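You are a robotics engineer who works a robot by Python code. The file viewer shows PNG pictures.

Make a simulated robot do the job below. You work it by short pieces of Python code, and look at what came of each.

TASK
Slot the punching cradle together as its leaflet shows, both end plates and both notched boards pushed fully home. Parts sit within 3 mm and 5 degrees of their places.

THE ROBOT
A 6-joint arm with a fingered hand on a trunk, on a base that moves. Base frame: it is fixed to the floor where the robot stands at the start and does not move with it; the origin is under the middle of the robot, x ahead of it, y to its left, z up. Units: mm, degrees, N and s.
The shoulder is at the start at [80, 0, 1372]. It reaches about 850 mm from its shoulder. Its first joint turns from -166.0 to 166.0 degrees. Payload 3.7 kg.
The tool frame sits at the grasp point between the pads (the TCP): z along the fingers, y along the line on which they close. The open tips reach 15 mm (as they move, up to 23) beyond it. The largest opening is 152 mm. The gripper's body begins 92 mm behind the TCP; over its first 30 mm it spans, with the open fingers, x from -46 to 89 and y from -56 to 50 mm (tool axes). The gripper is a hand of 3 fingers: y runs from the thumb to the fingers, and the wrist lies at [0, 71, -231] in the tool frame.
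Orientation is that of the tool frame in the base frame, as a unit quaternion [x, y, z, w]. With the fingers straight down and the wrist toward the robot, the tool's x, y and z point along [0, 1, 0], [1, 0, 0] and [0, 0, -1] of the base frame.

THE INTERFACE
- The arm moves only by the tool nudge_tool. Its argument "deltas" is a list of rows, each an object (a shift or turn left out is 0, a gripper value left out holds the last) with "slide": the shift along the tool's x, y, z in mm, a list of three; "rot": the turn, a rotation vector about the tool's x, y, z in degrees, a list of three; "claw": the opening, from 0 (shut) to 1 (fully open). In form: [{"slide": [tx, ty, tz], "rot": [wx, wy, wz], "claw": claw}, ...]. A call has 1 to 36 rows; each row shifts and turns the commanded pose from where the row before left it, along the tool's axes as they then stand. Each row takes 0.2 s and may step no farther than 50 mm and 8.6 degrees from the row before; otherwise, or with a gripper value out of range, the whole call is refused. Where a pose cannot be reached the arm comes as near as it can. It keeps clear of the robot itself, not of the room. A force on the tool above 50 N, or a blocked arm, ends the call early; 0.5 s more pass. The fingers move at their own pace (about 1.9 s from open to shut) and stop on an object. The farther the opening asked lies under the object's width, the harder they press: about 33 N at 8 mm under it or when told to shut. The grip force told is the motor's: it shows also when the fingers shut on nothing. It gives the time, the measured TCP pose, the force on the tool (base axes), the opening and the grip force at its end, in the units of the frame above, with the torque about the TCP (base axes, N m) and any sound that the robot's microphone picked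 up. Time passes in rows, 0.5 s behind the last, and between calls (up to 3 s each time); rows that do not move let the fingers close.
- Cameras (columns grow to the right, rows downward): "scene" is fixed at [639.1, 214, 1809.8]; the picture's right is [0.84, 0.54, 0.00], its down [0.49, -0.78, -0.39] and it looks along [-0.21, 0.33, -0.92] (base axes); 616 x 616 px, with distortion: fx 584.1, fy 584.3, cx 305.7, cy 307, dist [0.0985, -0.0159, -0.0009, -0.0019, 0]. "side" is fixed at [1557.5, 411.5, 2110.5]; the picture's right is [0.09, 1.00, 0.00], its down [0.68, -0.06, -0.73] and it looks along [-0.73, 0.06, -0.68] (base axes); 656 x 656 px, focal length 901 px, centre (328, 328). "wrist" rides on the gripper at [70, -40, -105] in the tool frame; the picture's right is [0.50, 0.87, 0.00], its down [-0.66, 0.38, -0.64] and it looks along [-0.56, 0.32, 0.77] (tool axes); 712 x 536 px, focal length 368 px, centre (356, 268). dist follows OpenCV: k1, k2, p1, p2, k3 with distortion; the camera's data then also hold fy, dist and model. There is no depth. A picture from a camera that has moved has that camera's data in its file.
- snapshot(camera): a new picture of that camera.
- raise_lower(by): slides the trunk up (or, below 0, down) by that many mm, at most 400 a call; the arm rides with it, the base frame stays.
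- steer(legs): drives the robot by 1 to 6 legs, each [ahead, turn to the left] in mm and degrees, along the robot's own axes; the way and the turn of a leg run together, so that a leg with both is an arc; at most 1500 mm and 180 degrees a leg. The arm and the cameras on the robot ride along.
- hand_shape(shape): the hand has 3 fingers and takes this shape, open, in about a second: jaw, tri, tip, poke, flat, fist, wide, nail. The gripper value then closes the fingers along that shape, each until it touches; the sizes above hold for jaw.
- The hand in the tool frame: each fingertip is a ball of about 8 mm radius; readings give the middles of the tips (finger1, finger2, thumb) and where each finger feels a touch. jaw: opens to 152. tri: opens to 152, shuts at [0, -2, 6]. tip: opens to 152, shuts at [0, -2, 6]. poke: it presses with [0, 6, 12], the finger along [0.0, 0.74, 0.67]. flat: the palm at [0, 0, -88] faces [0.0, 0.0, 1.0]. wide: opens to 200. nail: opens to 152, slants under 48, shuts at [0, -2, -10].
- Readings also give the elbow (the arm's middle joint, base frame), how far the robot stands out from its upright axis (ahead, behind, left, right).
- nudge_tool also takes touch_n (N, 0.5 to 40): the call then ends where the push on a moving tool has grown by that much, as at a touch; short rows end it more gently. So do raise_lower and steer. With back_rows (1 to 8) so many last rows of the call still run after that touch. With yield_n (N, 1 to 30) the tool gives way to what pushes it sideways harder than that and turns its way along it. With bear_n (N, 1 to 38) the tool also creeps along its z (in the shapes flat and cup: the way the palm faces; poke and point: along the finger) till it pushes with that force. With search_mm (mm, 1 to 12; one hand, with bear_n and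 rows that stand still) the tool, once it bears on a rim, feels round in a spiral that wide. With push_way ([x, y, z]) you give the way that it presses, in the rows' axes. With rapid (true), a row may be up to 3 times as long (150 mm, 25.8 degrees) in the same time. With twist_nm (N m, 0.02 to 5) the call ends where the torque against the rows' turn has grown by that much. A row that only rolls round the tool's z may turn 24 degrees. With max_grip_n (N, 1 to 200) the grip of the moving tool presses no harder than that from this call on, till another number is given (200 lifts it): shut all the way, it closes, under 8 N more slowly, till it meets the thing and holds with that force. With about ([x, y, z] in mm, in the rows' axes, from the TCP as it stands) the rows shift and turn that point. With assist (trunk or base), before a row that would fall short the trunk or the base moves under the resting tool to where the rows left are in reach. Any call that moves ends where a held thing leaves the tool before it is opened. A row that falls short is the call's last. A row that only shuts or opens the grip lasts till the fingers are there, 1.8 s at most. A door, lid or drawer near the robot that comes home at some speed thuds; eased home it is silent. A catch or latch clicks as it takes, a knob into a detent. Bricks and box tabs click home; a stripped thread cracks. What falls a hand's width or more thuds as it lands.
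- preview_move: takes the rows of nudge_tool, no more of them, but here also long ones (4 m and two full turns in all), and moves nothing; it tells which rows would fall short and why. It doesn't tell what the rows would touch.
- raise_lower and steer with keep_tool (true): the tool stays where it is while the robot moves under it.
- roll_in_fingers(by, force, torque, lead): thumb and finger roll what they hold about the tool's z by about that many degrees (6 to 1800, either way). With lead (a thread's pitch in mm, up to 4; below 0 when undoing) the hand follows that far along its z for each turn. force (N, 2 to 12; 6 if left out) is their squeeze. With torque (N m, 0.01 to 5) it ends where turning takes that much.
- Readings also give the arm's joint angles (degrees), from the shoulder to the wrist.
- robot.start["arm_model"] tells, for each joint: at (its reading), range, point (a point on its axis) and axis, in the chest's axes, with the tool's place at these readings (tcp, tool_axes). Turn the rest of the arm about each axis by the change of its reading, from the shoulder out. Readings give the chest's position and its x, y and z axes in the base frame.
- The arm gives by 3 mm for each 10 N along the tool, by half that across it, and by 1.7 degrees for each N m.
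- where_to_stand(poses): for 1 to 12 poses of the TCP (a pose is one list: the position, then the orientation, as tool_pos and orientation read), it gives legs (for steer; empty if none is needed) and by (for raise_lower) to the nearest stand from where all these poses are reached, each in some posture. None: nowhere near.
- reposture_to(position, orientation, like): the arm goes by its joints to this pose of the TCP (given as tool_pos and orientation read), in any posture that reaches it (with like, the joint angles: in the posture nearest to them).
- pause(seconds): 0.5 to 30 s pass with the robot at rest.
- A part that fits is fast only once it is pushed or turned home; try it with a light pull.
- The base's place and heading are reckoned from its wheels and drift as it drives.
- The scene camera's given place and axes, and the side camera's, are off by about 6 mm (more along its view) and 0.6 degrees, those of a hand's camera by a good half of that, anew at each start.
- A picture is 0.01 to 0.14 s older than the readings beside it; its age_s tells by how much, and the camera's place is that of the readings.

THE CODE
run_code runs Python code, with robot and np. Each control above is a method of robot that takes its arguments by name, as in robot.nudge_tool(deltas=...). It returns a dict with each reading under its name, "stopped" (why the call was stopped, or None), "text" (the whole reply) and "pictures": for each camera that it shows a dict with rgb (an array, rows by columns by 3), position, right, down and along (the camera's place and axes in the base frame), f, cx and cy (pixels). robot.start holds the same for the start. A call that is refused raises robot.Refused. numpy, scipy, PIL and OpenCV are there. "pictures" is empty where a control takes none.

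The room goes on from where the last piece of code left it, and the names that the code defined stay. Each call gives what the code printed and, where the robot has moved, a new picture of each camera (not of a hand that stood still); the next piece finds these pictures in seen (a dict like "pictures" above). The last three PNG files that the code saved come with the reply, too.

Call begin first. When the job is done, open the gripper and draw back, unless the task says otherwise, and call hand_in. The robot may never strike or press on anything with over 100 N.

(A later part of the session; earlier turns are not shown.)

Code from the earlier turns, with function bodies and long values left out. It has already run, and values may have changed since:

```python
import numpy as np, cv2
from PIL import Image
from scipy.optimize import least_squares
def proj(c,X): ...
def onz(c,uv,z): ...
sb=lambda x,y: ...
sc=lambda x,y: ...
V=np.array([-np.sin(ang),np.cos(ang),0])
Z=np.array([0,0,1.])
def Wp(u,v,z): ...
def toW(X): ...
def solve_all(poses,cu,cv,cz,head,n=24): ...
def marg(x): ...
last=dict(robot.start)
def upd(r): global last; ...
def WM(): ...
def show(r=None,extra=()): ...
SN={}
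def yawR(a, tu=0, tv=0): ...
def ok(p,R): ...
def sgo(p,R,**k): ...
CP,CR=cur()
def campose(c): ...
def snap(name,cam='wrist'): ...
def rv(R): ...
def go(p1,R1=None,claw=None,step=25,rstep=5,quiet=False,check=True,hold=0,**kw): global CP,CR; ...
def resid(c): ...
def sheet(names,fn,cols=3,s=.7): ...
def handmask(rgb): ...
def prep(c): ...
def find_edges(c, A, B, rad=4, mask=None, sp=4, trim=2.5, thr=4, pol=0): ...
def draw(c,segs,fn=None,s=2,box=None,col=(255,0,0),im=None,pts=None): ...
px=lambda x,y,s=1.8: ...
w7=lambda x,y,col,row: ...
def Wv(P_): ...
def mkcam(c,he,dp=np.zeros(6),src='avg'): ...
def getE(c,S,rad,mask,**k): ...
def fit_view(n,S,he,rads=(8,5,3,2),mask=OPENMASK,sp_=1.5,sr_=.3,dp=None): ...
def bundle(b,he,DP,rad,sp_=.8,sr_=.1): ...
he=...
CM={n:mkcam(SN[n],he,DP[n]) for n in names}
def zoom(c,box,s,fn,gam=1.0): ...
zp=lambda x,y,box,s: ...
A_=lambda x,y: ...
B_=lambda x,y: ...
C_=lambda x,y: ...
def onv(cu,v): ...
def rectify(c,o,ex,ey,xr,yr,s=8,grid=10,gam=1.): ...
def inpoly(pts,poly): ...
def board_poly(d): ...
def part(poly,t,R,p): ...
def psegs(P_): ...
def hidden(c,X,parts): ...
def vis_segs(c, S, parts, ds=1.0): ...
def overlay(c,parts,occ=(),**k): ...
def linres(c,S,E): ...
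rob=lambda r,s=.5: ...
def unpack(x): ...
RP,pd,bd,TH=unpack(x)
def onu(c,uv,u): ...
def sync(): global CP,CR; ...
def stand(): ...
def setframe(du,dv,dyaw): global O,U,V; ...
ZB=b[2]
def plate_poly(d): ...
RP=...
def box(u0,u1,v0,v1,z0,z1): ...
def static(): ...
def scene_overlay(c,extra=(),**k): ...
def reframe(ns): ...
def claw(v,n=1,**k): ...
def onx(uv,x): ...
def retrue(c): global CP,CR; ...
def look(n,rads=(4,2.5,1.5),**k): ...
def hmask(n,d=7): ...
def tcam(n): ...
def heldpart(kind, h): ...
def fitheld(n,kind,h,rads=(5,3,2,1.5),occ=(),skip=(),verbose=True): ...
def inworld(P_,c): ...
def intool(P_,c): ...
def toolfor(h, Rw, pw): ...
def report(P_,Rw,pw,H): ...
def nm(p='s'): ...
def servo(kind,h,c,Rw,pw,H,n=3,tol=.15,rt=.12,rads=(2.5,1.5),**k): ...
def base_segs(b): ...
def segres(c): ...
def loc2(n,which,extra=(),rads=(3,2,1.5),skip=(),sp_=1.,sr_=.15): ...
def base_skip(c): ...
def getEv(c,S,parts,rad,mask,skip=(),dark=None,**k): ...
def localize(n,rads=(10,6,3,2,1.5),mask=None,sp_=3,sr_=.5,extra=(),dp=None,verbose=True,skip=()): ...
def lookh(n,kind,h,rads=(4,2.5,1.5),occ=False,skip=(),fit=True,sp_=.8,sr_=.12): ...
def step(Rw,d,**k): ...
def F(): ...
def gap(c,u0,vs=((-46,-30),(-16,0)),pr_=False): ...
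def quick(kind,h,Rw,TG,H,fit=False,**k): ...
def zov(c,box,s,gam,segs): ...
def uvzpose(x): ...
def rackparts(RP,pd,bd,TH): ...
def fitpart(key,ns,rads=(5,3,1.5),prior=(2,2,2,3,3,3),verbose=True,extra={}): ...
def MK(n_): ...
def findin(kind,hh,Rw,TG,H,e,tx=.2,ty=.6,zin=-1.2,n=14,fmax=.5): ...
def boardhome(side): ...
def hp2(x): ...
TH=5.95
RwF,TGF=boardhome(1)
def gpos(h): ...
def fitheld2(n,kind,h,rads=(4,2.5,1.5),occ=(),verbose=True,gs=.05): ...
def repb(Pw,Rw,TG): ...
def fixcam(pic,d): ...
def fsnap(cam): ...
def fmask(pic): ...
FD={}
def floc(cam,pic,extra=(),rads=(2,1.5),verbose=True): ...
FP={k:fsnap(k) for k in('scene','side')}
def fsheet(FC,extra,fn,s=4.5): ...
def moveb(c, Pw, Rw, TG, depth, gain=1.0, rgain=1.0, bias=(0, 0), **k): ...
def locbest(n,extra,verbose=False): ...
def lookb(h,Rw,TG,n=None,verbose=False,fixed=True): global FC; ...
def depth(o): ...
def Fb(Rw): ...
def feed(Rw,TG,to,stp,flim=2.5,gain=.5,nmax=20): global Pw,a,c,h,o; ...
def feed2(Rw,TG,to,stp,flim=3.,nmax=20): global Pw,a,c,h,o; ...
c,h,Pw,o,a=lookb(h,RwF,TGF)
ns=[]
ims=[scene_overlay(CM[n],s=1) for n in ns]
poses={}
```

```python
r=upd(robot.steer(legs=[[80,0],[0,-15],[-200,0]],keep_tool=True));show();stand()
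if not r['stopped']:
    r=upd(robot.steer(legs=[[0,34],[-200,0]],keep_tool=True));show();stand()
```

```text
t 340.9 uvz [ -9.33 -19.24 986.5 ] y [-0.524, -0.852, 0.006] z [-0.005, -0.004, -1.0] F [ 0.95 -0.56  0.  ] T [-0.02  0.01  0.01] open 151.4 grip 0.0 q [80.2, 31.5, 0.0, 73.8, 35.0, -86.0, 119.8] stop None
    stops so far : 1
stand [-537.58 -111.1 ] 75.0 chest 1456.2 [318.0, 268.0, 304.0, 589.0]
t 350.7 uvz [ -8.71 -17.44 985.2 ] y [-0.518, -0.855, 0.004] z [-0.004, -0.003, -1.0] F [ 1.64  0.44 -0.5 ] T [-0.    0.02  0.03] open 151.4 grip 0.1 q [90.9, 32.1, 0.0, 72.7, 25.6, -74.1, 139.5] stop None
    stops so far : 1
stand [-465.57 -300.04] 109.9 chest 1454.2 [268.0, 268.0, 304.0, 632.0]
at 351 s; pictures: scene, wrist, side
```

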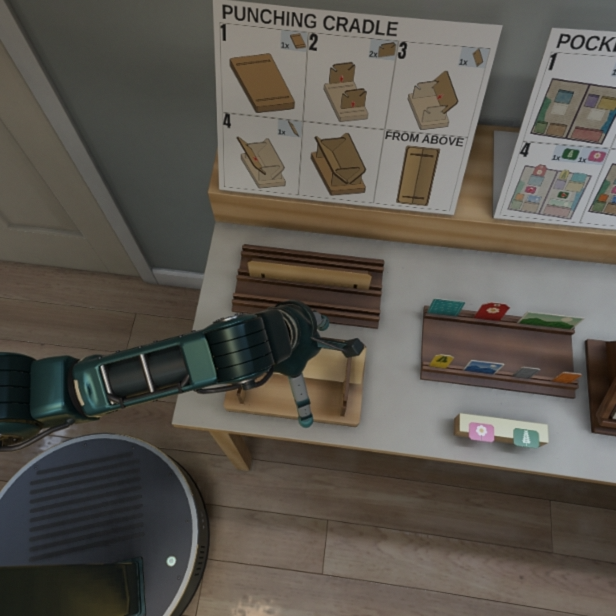

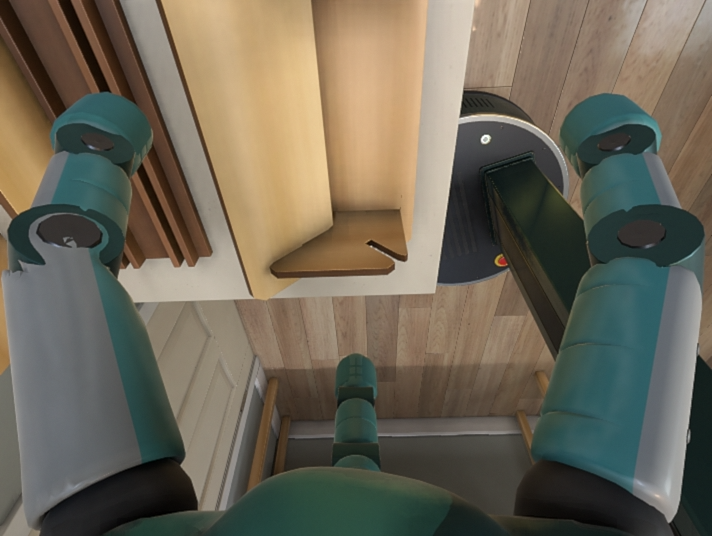

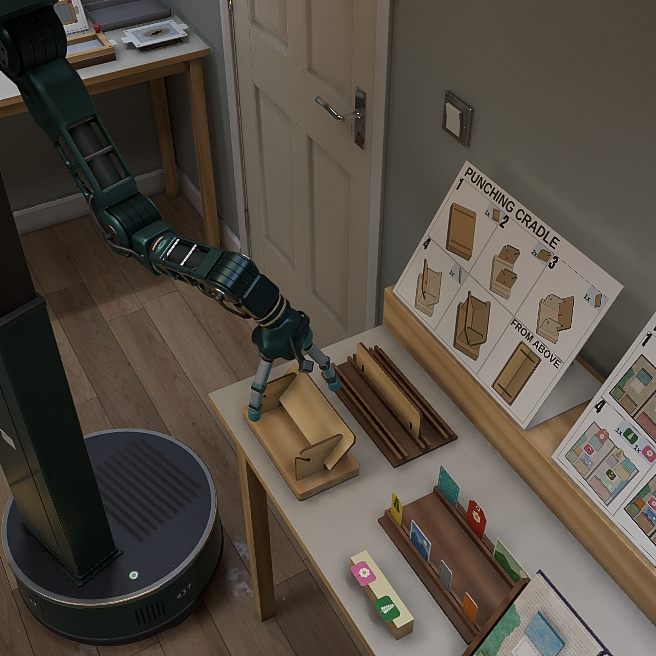

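```python
sync();go(CP,yawR(18),quiet=True)
r=upd(robot.steer(legs=[[0,-103],[55,0],[0,24]],keep_tool=True));show();stand()
r=upd(robot.raise_lower(by=1412-last['chest position'][2],keep_tool=True));stand();sync()
ns=[]
for p,R in[(Wp(90,60,975),yawR(10)),(Wp(100,10,970),yawR(30)),(Wp(70,-40,970),yawR(5,30)),(Wp(60,140,975),yawR(0))]:
    try: go(p,R,quiet=True,hold=3)
    except RuntimeError as ex: print(str(ex)[:150]);continue
    n=nm();snap(n);ns.append(n)
ims=[scene_overlay(mkcam(SN[n],he),s=1) for n in ns]
while len(ims)<4: ims.append(ims[0]*0)
Image.fromarray(np.vstack([np.hstack(ims[:2]),np.hstack(ims[2:4])])).save('a.png')
```

```text
t 372.4 uvz [ -2.63 -26.37 986.7 ] y [-0.327, -0.945, -0.004] z [-0.002, 0.005, -1.0] F [ 0.4  -0.08 -0.3 ] T [ 0.01 -0.    0.01] open 151.4 grip 0.1 q [-0.4, 12.4, 0.0, 104.7, 26.2, -85.8, 142.9] stop None
    stops so far : 1
stand [-411.23 -301.25] 28.0 chest 1454.3 [595.0, 268.0, 304.0, 304.0]
stand [-411.23 -301.25] 28.0 chest 1413.7 [595.0, 268.0, 304.0, 304.0]
at 383 s; pictures: scene, wrist, side, a.png
```

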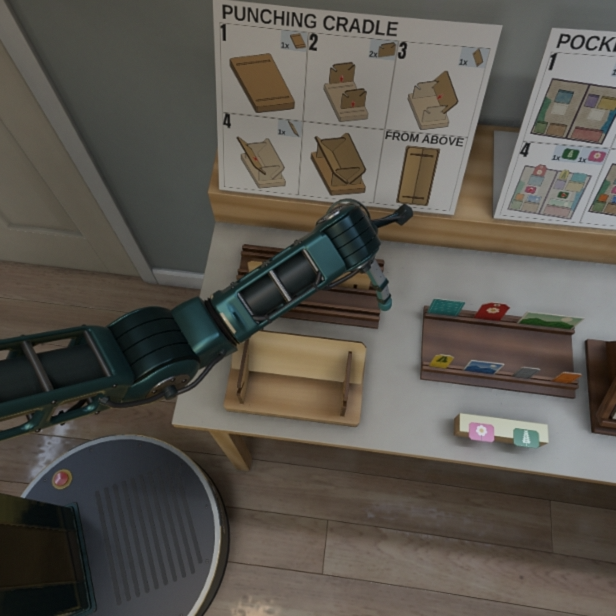

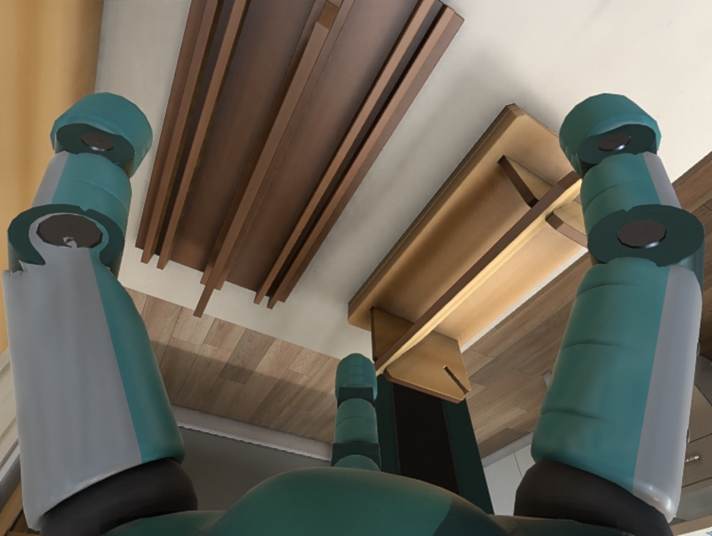

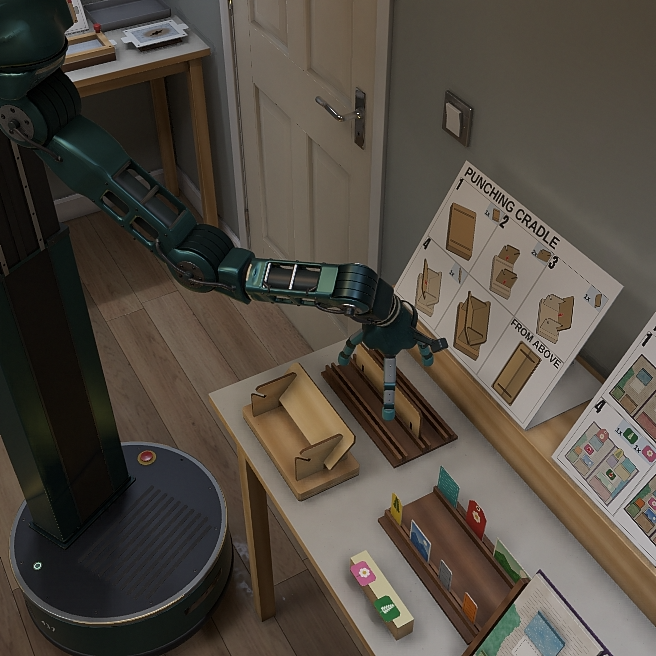

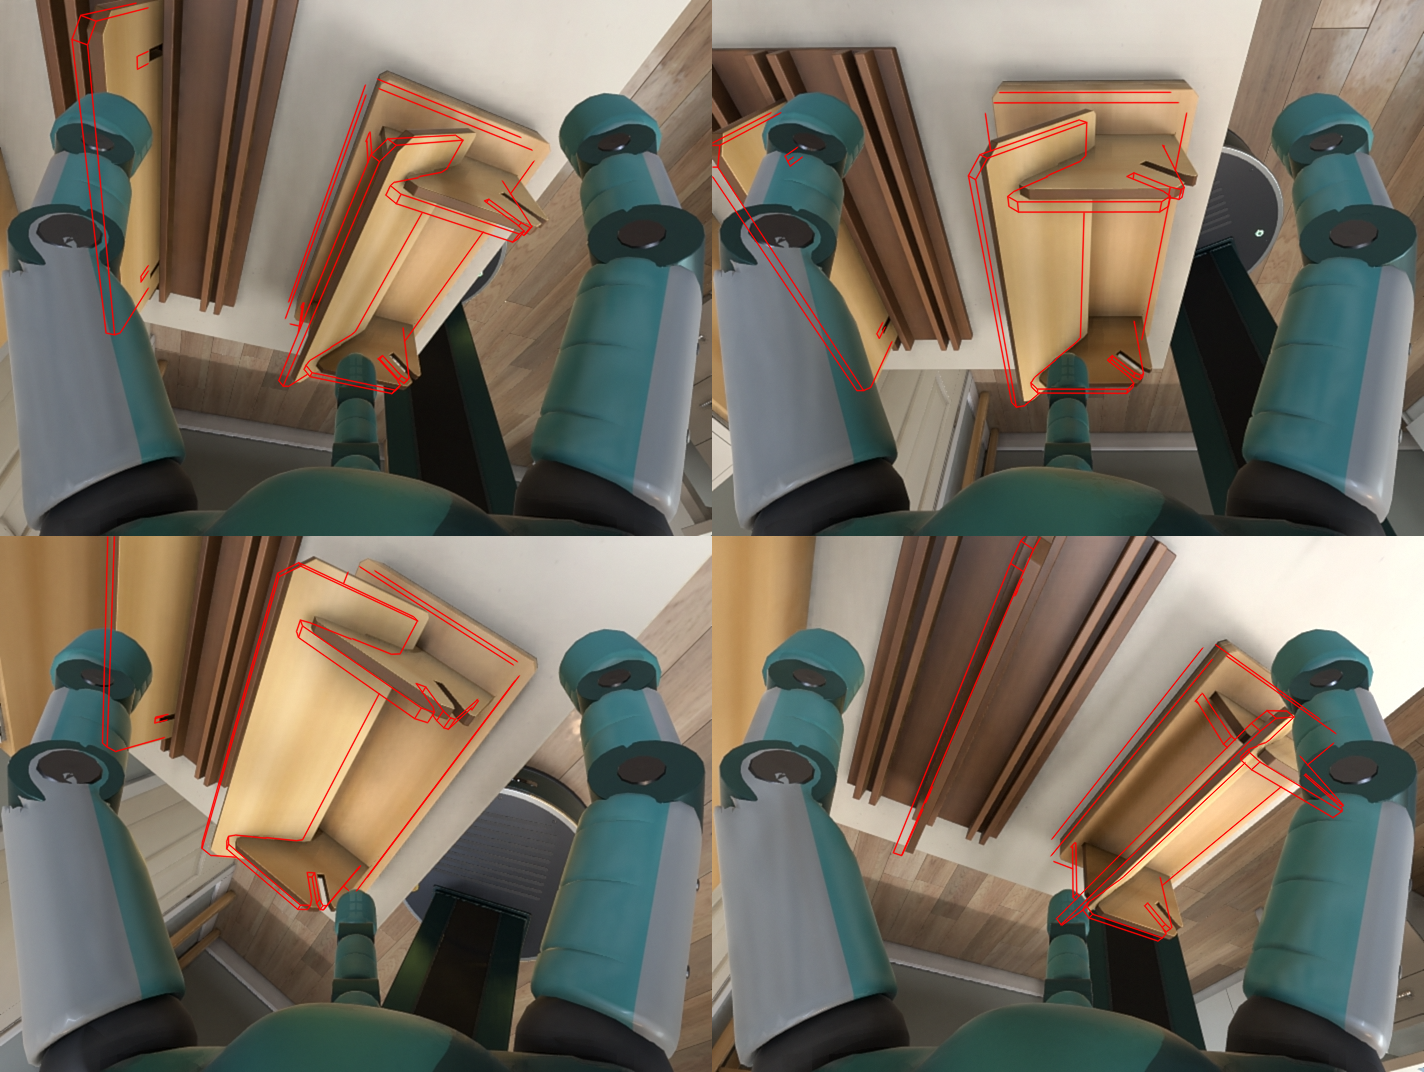

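```python
c=mkcam(SN[ns[1]],he)
pr_=toW(onz(c,(1103-712,188),914));print(pr_-[88.7,0,914])
setframe(pr_[0]-88.7,pr_[1],0)
for it in range(2):
    for n in ns: localize(n,rads=(7,4,2.5,1.5),sp_=2,sr_=.3,verbose=it==1)
    reframe(ns)
for n in ns: localize(n,rads=(3,2,1.5),sp_=.8,sr_=.12)
for k in('PL','PR','bF','b1'): fitpart(k,ns,rads=(2.5,1.5))
ims=[scene_overlay(CM[n],s=1) for n in ns]
Image.fromarray(np.vstack([np.hstack(ims[:2]),np.hstack(ims[2:4])])).save('a.png')
```

```text
[ 7.25 -6.49  0.  ]
frame shift [-0.67 -0.37 -0.29] 0.26253817108937305
s133 dp [-0.57 -0.03  0.21 -0.06 -0.05 -0.03] n 775 med 0.21 | true-cmd [ 0.28  0.54 -0.4 ] [-0.09  0.27 -0.07]
s134 dp [-0.26  0.05  0.55 -0.32  0.08  0.07] n 840 med 0.27 | true-cmd [-0.85 -0.04 -1.62] [-0.26  0.   -0.22]
s135 dp [ 0.41  1.08 -0.09 -0.45  0.07  0.03] n 802 med 0.25 | true-cmd [ 0.43  0.21 -0.13] [-0.28 -0.05 -0.37]
s136 dp [ 0.42 -1.11  0.5   0.34  0.07 -0.08] n 837 med 0.25 | true-cmd [ 2.4   0.39 -0.17] [ 0.12  0.15 -0.07]
frame shift [-0.   -0.   -0.29] 0.001134721208536263
s133 dp [-0.56 -0.03  0.21 -0.06 -0.05 -0.03] n 775 med 0.22 | true-cmd [ 0.29  0.54 -0.39] [-0.09  0.27 -0.06]
s134 dp [-0.26  0.04  0.54 -0.31  0.08  0.07] n 840 med 0.27 | true-cmd [-0.86 -0.06 -1.63] [-0.25  0.   -0.22]
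s135 dp [ 0.41  1.02 -0.1  -0.41  0.06  0.04] n 804 med 0.26 | true-cmd [ 0.43  0.15 -0.15] [-0.24 -0.05 -0.36]
s136 dp [ 0.38 -1.06  0.47  0.31  0.05 -0.07] n 836 med 0.25 | true-cmd [ 2.36  0.43 -0.19] [ 0.1   0.13 -0.06]
PL [-84.21  -0.35 913.99   0.04   0.09 -90.11] sd [0.14 0.06 0.1  0.21 0.08 0.1 ] med 0.28
PR [ 85.57  -0.08 913.88   0.07   0.31 -90.07] sd [0.03 0.04 0.07 0.06 0.07 0.03] med 0.16
bF [  0.68  56.12 915.82 -44.6   -0.06   0.08] sd [0.02 0.02 0.03 0.03 0.02 0.01] med 0.22
b1 [  0.08 190.12 902.76  -0.16   0.04  -0.02] sd [0.04 0.02 0.07 0.1  0.05 0.02] med 0.28
at 383 s; pictures: a.png
```

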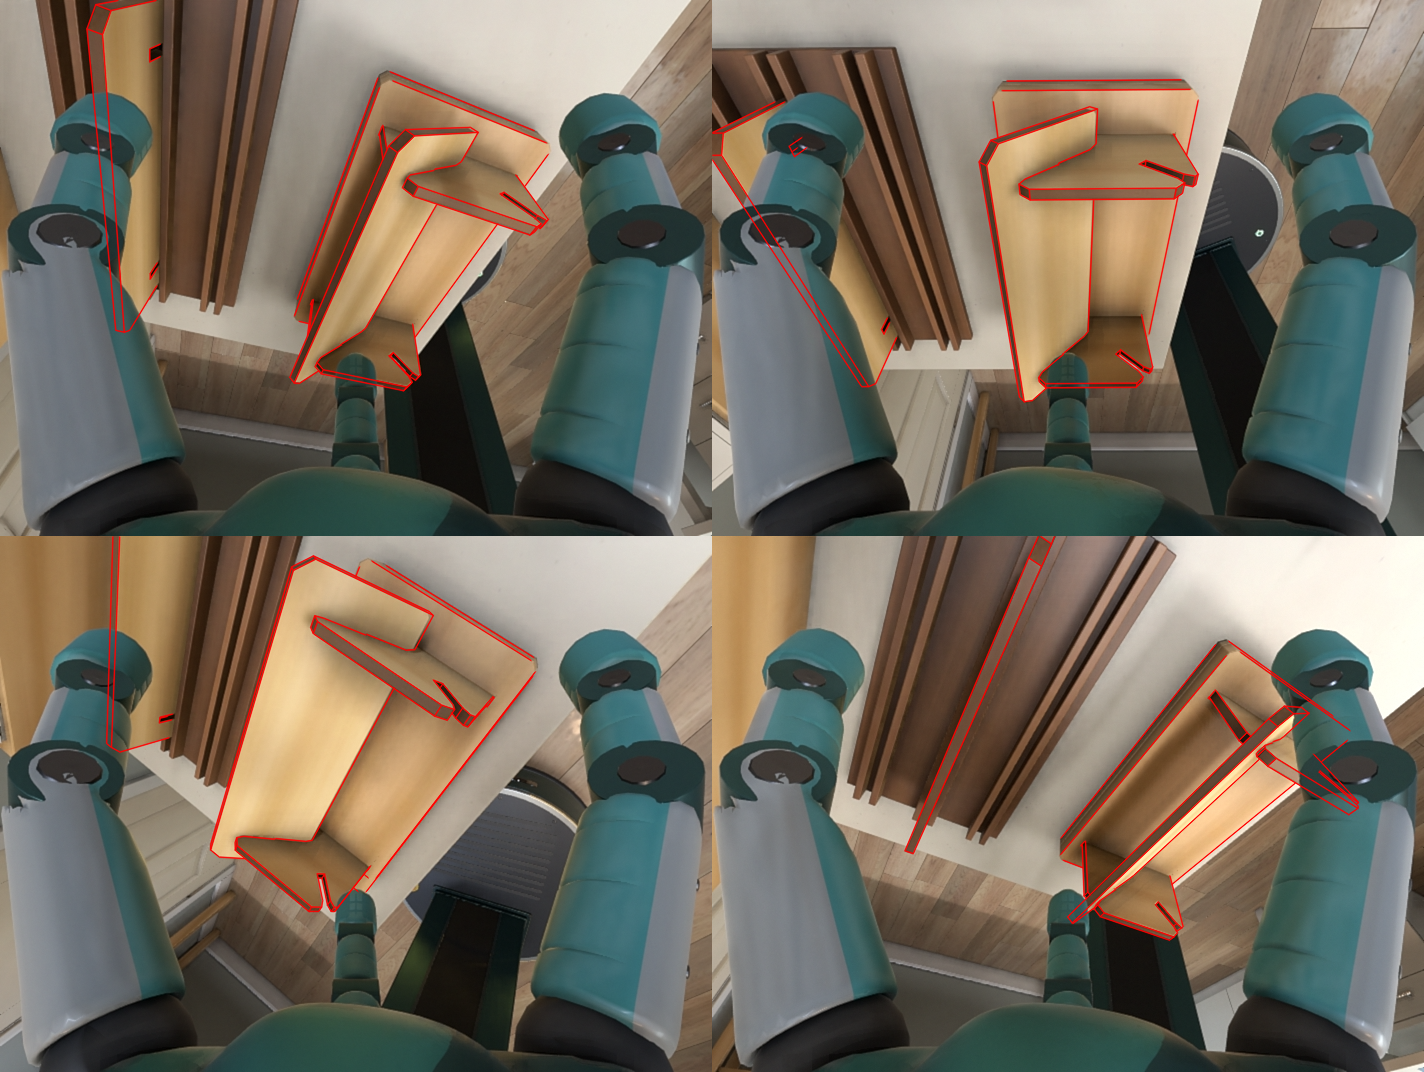

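```python
RP['PL'][0]=-84.55
retrue(CM[ns[-1]])
go(Wp(27,184.8,925),yawR(0),claw=.19,hold=6,step=12,quiet=True);claw(.19)
c=look(nm());print(toW(c['P']));retrue(c)
go(Wp(27,184.8,912),yawR(0),hold=2,quiet=True)
c=look(nm());print(toW(c['P']));retrue(c)
go(Wp(27,185,885.7),yawR(0),step=5,touch_n=4)
c=look(nm());print(toW(c['P']),WM()@rv(c['R']@yawR(0).T))
```

```text
t 386.0 uvz [ 25.47 185.55 925.1 ] y [-0.004, -1.0, 0.002] z [-0.002, -0.002, -1.0] F [ 0.27  0.09 -0.1 ] T [0.01 0.   0.01] open 29.2 grip 0.0 q [-17.4, 44.2, 0.0, 45.1, 30.8, -62.5, 127.1] stop None
    mean force : [0.29, -0.07, -0.28]
    fingertips : [[18.8, 10.5, 6.8], [-18.5, 10.8, 5.5], [0.4, -23.0, 6.3]]
    joints allow a turn about the tool's z of : [30.0, -20.0]
    stops so far : 1
s137 dp [ 0.09 -0.82  1.68  0.48 -0.04 -0.  ] n 795 med 0.17 | true-cmd [-1.96 -0.2   1.2 ] [ 0.32  0.06 -0.27]
[ 25.04 184.6  926.2 ]
s138 dp [ 0.24 -0.44  2.61  0.55 -0.01 -0.06] n 757 med 0.21 | true-cmd [0.46 0.23 1.38] [-0.15  0.03  0.23]
[ 27.46 185.03 913.38]
t 388.8 uvz [ 28.14 181.85 882.6 ] y [-0.002, -1.0, 0.006] z [0.001, -0.006, -1.0] F [ 0.21  0.45 -0.1 ] T [ 0.01 -0.03 -0.02] open 28.9 grip 0.0 q [-17.1, 49.2, 0.0, 26.1, 35.9, -51.0, 117.5] stop None
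    joints allow a turn about the tool's z of : [30.0, 0.0]
    stops so far : 1
s139 dp [-0.36  0.56  1.46  0.25  0.1  -0.07] n 639 med 0.22 | true-cmd [ 0.49 -2.17 -2.32] [-0.1   0.03 -0.12]
[ 27.49 182.83 883.38] [-0.1   0.03 -0.12]
at 389 s; pictures: scene, wrist, side
```

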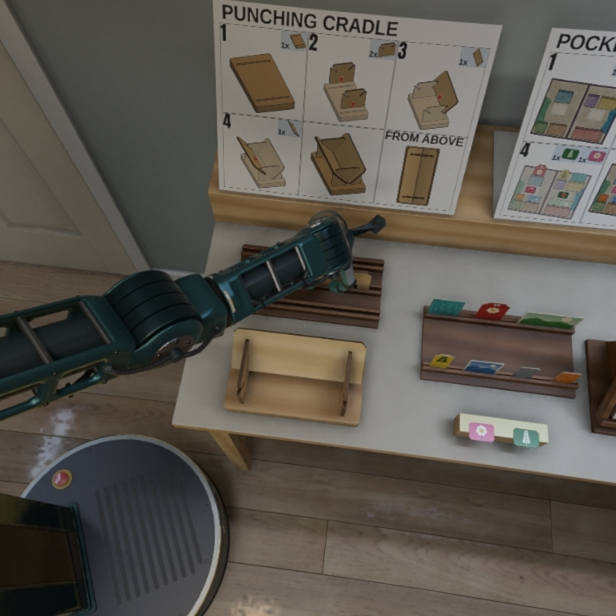

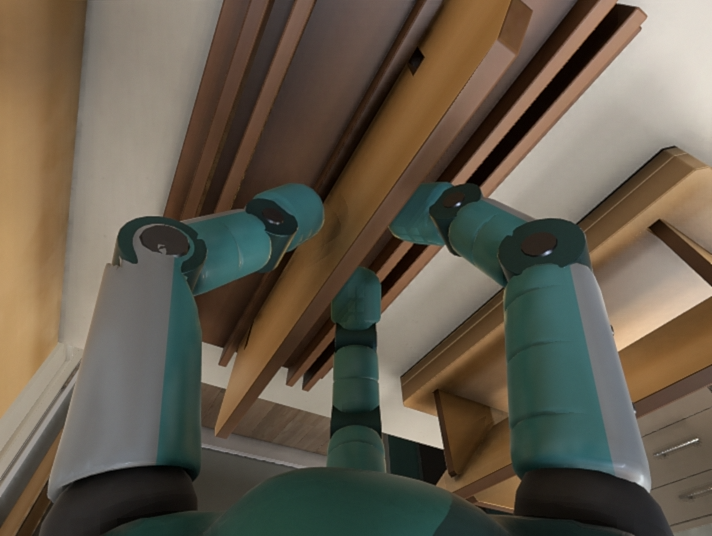

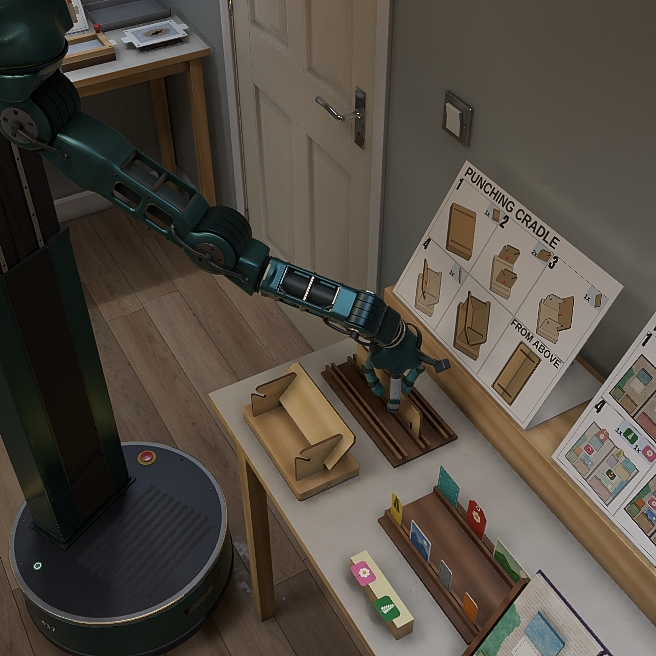

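```python
retrue(c);go(Wp(27,184.6,885),CR,hold=3,step=2,quiet=True)
c=look(nm());print(toW(c['P']))
if abs(toW(c['P'])[1]-184.6)>.9:
    go(CP+V*(184.6-toW(c['P'])[1])*.7,hold=3,quiet=True);c=look(nm());print(toW(c['P']))
retrue(c)
hg=intool(rackparts({'b1':RP['b1']},pd,bd,TH)['b1'],c);h0=np.r_[hg['p'],rv(hg['R']@np.diag([1,-1,-1.]))];print(h0)
claw(.12,1);r=claw(0,3)
RP.pop('b1')
n=nm();snap(n);c0=mkcam(SN[n],he);oc=[intool(p_,c0) for p_ in static()[1]]
h0[1]=-5.5;GREF=gpos(h0);GREF[1]=0
h0=fitheld2(n,'b',h0,occ=oc,gs=.25);GREF=gpos(h0);print(GREF)
go(CP+38*Z,step=4,hold=3,touch_n=5)
n=nm();snap(n);h=fitheld2(n,'b',h0+[0,0,0,0,.8,0],gs=.1)
c,_,Pw=lookh(n,'b',h,fit=False)
scene_overlay(c,[Pw],s=2,fn='a.png');
```

```text
s140 dp [ 0.02 -0.5   0.78  0.25  0.01 -0.08] n 625 med 0.2 | true-cmd [-0.97  0.83 -0.51] [-0.   -0.01  0.03]
[ 26.03 185.43 884.49]
[-25.96  -4.61 -18.27  -0.05  -0.02  -0.08]
t 390.8 uvz [ 25.82 186.05 883.5 ] y [-0.002, -1.0, 0.006] z [0.001, -0.006, -1.0] F [-0.53 -0.41  0.2 ] T [ 0.    0.01 -0.04] open 18.0 grip 0.1 q [-17.4, 49.3, 0.0, 26.1, 35.7, -51.0, 117.9] stop None
    mean force : [0.06, -0.13, 0.39]
    fingertips : [[13.4, 8.1, 5.1], [-14.1, 8.2, 6.7], [0.0, -17.8, 6.0]]
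    joints allow a turn about the tool's z of : [30.0, 0.0]
    stops so far : 1
t 392.1 uvz [ 25.64 186.14 883.2 ] y [-0.002, -1.0, 0.006] z [0.001, -0.006, -1.0] F [ 0.   -0.22  0.7 ] T [ 0.01 -0.02  0.03] open 8.4 grip 32.9 q [-17.4, 49.3, 0.0, 26.0, 35.7, -50.9, 117.9] stop None
    mean force : [-0.08, 0.22, 0.26]
    fingertips : [[5.4, 2.5, 5.0], [-7.1, 3.3, 3.3], [-0.7, -13.4, 5.7]]
    touch : [[3.0, 0.1, 4.5], None, [-0.4, -7.9, 6.1]]
    joints allow a turn about the tool's z of : [30.0, 0.0]
    stops so far : 1
s141 held [-26.57  -5.55 -19.14  -0.74   0.16   0.02] grip [ 0.53 -0.27  0.94] 554 0.14
[26.5  -0.27 24.71]
t 394.8 uvz [ 26.87 187.32 922.9 ] y [-0.002, -1.0, 0.006] z [0.001, -0.006, -1.0] F [ 0.31  0.19 -1.5 ] T [-0.   -0.01  0.01] open 8.8 grip 33.5 q [-17.4, 45.0, 0.0, 43.8, 30.8, -62.2, 126.7] stop None
    mean force : [0.29, 0.04, -0.32]
    touch : [None, None, [0.1, -9.4, 5.2]]
    joints allow a turn about the tool's z of : [30.0, -20.0]
    stops so far : 1
s142 held [-27.23  -5.1  -19.13   0.21   1.     0.01] grip [ 0.3  -0.04  0.4 ] 706 0.18
s142 dp [-0.25 -0.08  2.13  0.63 -0.09  0.03] n 526 med 0.16 | true-cmd [0.8  0.93 2.57] [ 0.39 -0.13  0.11]
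at 395 s; pictures: scene, wrist, side, a.png
```

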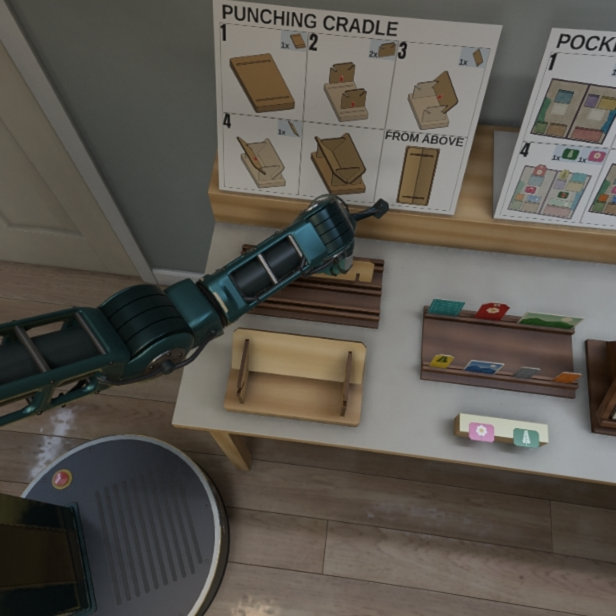

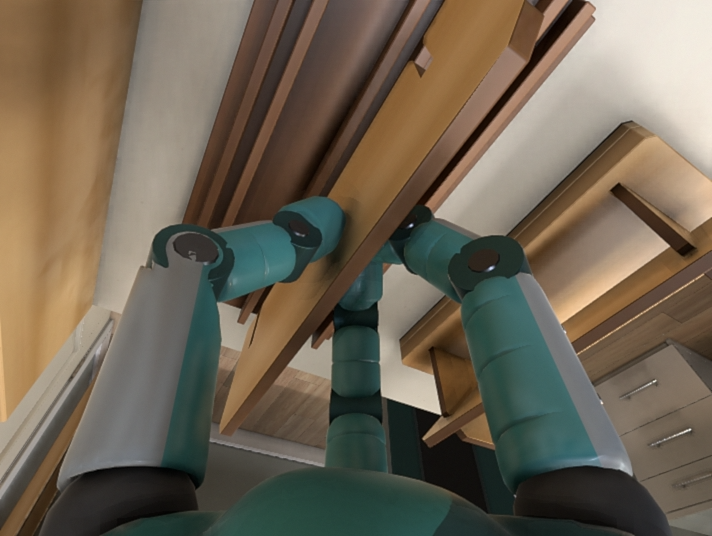

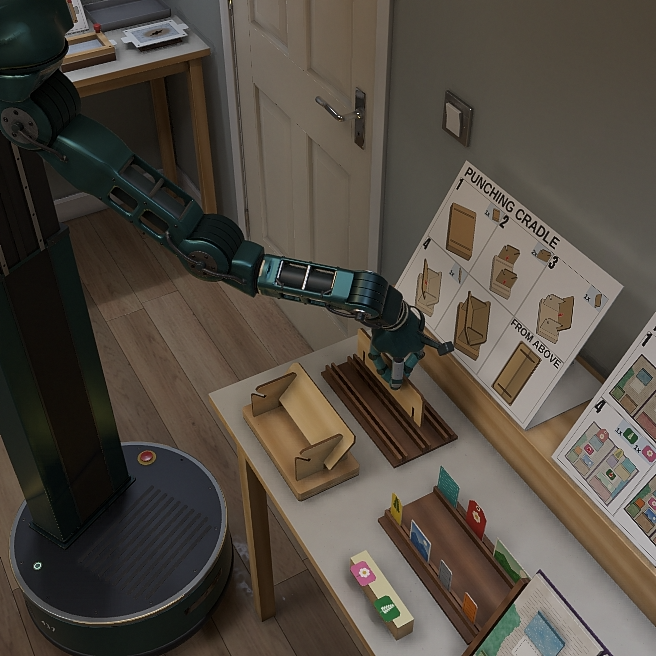

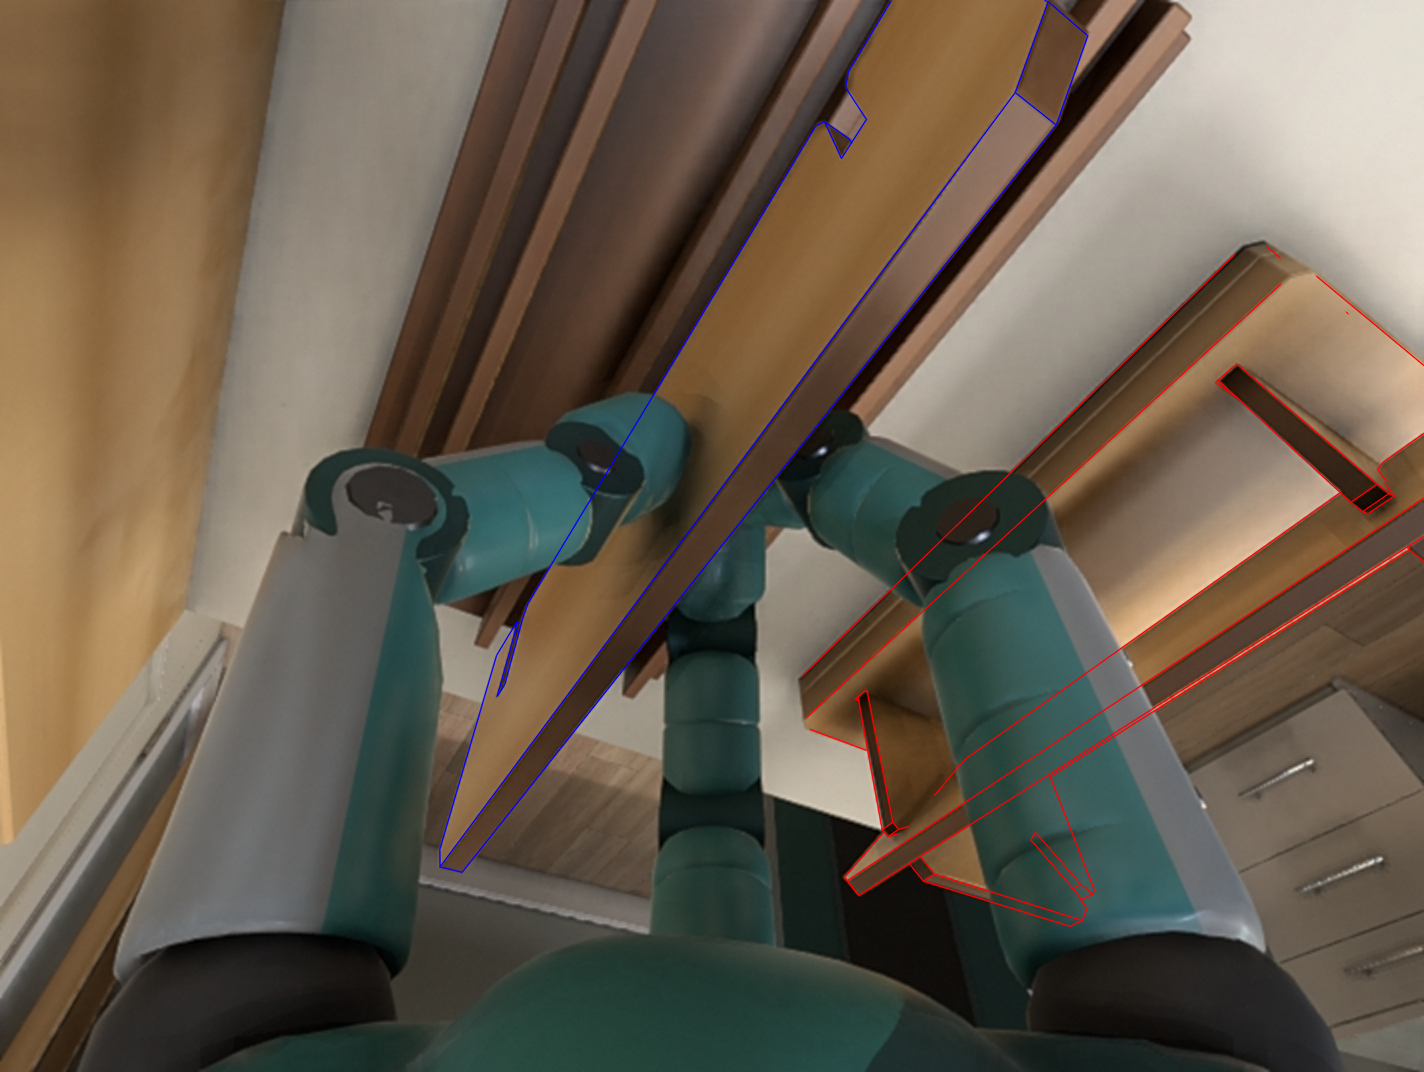

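```python
GREF=(gpos(h)+GREF)/2
go(Wp(27,183,1000),yawR(0),step=8,quiet=True)
go(Wp(27,30,1008),yawR(0,10),step=12,rstep=3,quiet=True)
go(Wp(27,-75,995),yawR(0,36),step=10,rstep=3,quiet=True)
RwN,TGN=boardhome(-1)
p,R=toolfor(h,RwN,TGN+RwN[:,2]*90);print(toW(p))
go(p,R,step=6,rstep=2,hold=3)
for cam,uvs in(('scene',[sb(257,657),sb(208,942),sb(739,714),sb(710,1004),sb(315,295),sb(777,348)]),('side',[sc(358,430),sc(119,528),sc(585,735),sc(333,850),sc(665,275),sc(904,562)])):
    X=Wv([(-85.1,51.5,ZB),(-85.1,-51.5,ZB),(85.1,51.5,ZB),(85.1,-51.5,ZB),(-85,187,857),(85,187,857)])
    s=least_squares(lambda d:np.r_[(proj(fixcam(FP[cam],d),X)-uvs).ravel()/.5,d/[20,20,20,.7,.7,.7]],np.zeros(6));FD[cam]=s.x
DP0=np.zeros(6)
c,h,Pw,o,a=lookb(h,RwN,TGN,verbose=True)
FC={k:floc(k,fsnap(k),[Pw]) for k in FP}
for k in FC: FD[k]=FC[k]['d']
FB={'scene':(205,275,405,475),'side':(210,340,410,540)}
fsheet(FC,[Pw],'a.png');scene_overlay(c,[Pw],s=2,fn='b.png');
```

```text
[  27.41 -110.3   962.25]
t 405.6 uvz [  26.49 -109.11  963.3 ] y [-0.001, -0.711, -0.704] z [-0.018, 0.704, -0.71] F [ 0.51 -1.02 -0.8 ] T [ 0.02  0.01 -0.03] open 8.8 grip 33.1 q [37.5, 14.7, 0.0, 80.4, 85.6, -101.2, 94.9] stop None
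    mean force : [-0.09, 0.11, -0.68]
    touch : [None, None, [0.1, -9.3, 4.9]]
    joints allow a turn about the tool's z of : [70.0, -20.0]
    stops so far : 1
s143 held [-27.16  -4.84 -18.83   0.48   1.36  -0.22] grip [-0.07 -0.05  0.06] 697 0.13
s143 F [-0.03 -0.38 -0.58] T [ 0.02 -0.01 -0.03] h [ 0.48  1.36 -0.22] dp [-0.74 -3.12  2.58 -0.12 -0.33 -0.63] (160, 235)  
   Lfoot [0.1, 0.9, 91.8] Lend [-0.5, 0.9, 91.8] Rfoot [0.1, 0.7, 94.9] Rend [-0.5, 0.7, 94.9] a [ 0.06 -1.05 -0.08]
scene [11.05  1.12  7.2  -0.48 -0.49  0.11] 0.23
side [-6.99 -2.66  2.32 -0.46 -0.17  0.82] 0.16
at 406 s; pictures: scene, wrist, side, a.png, b.png
```

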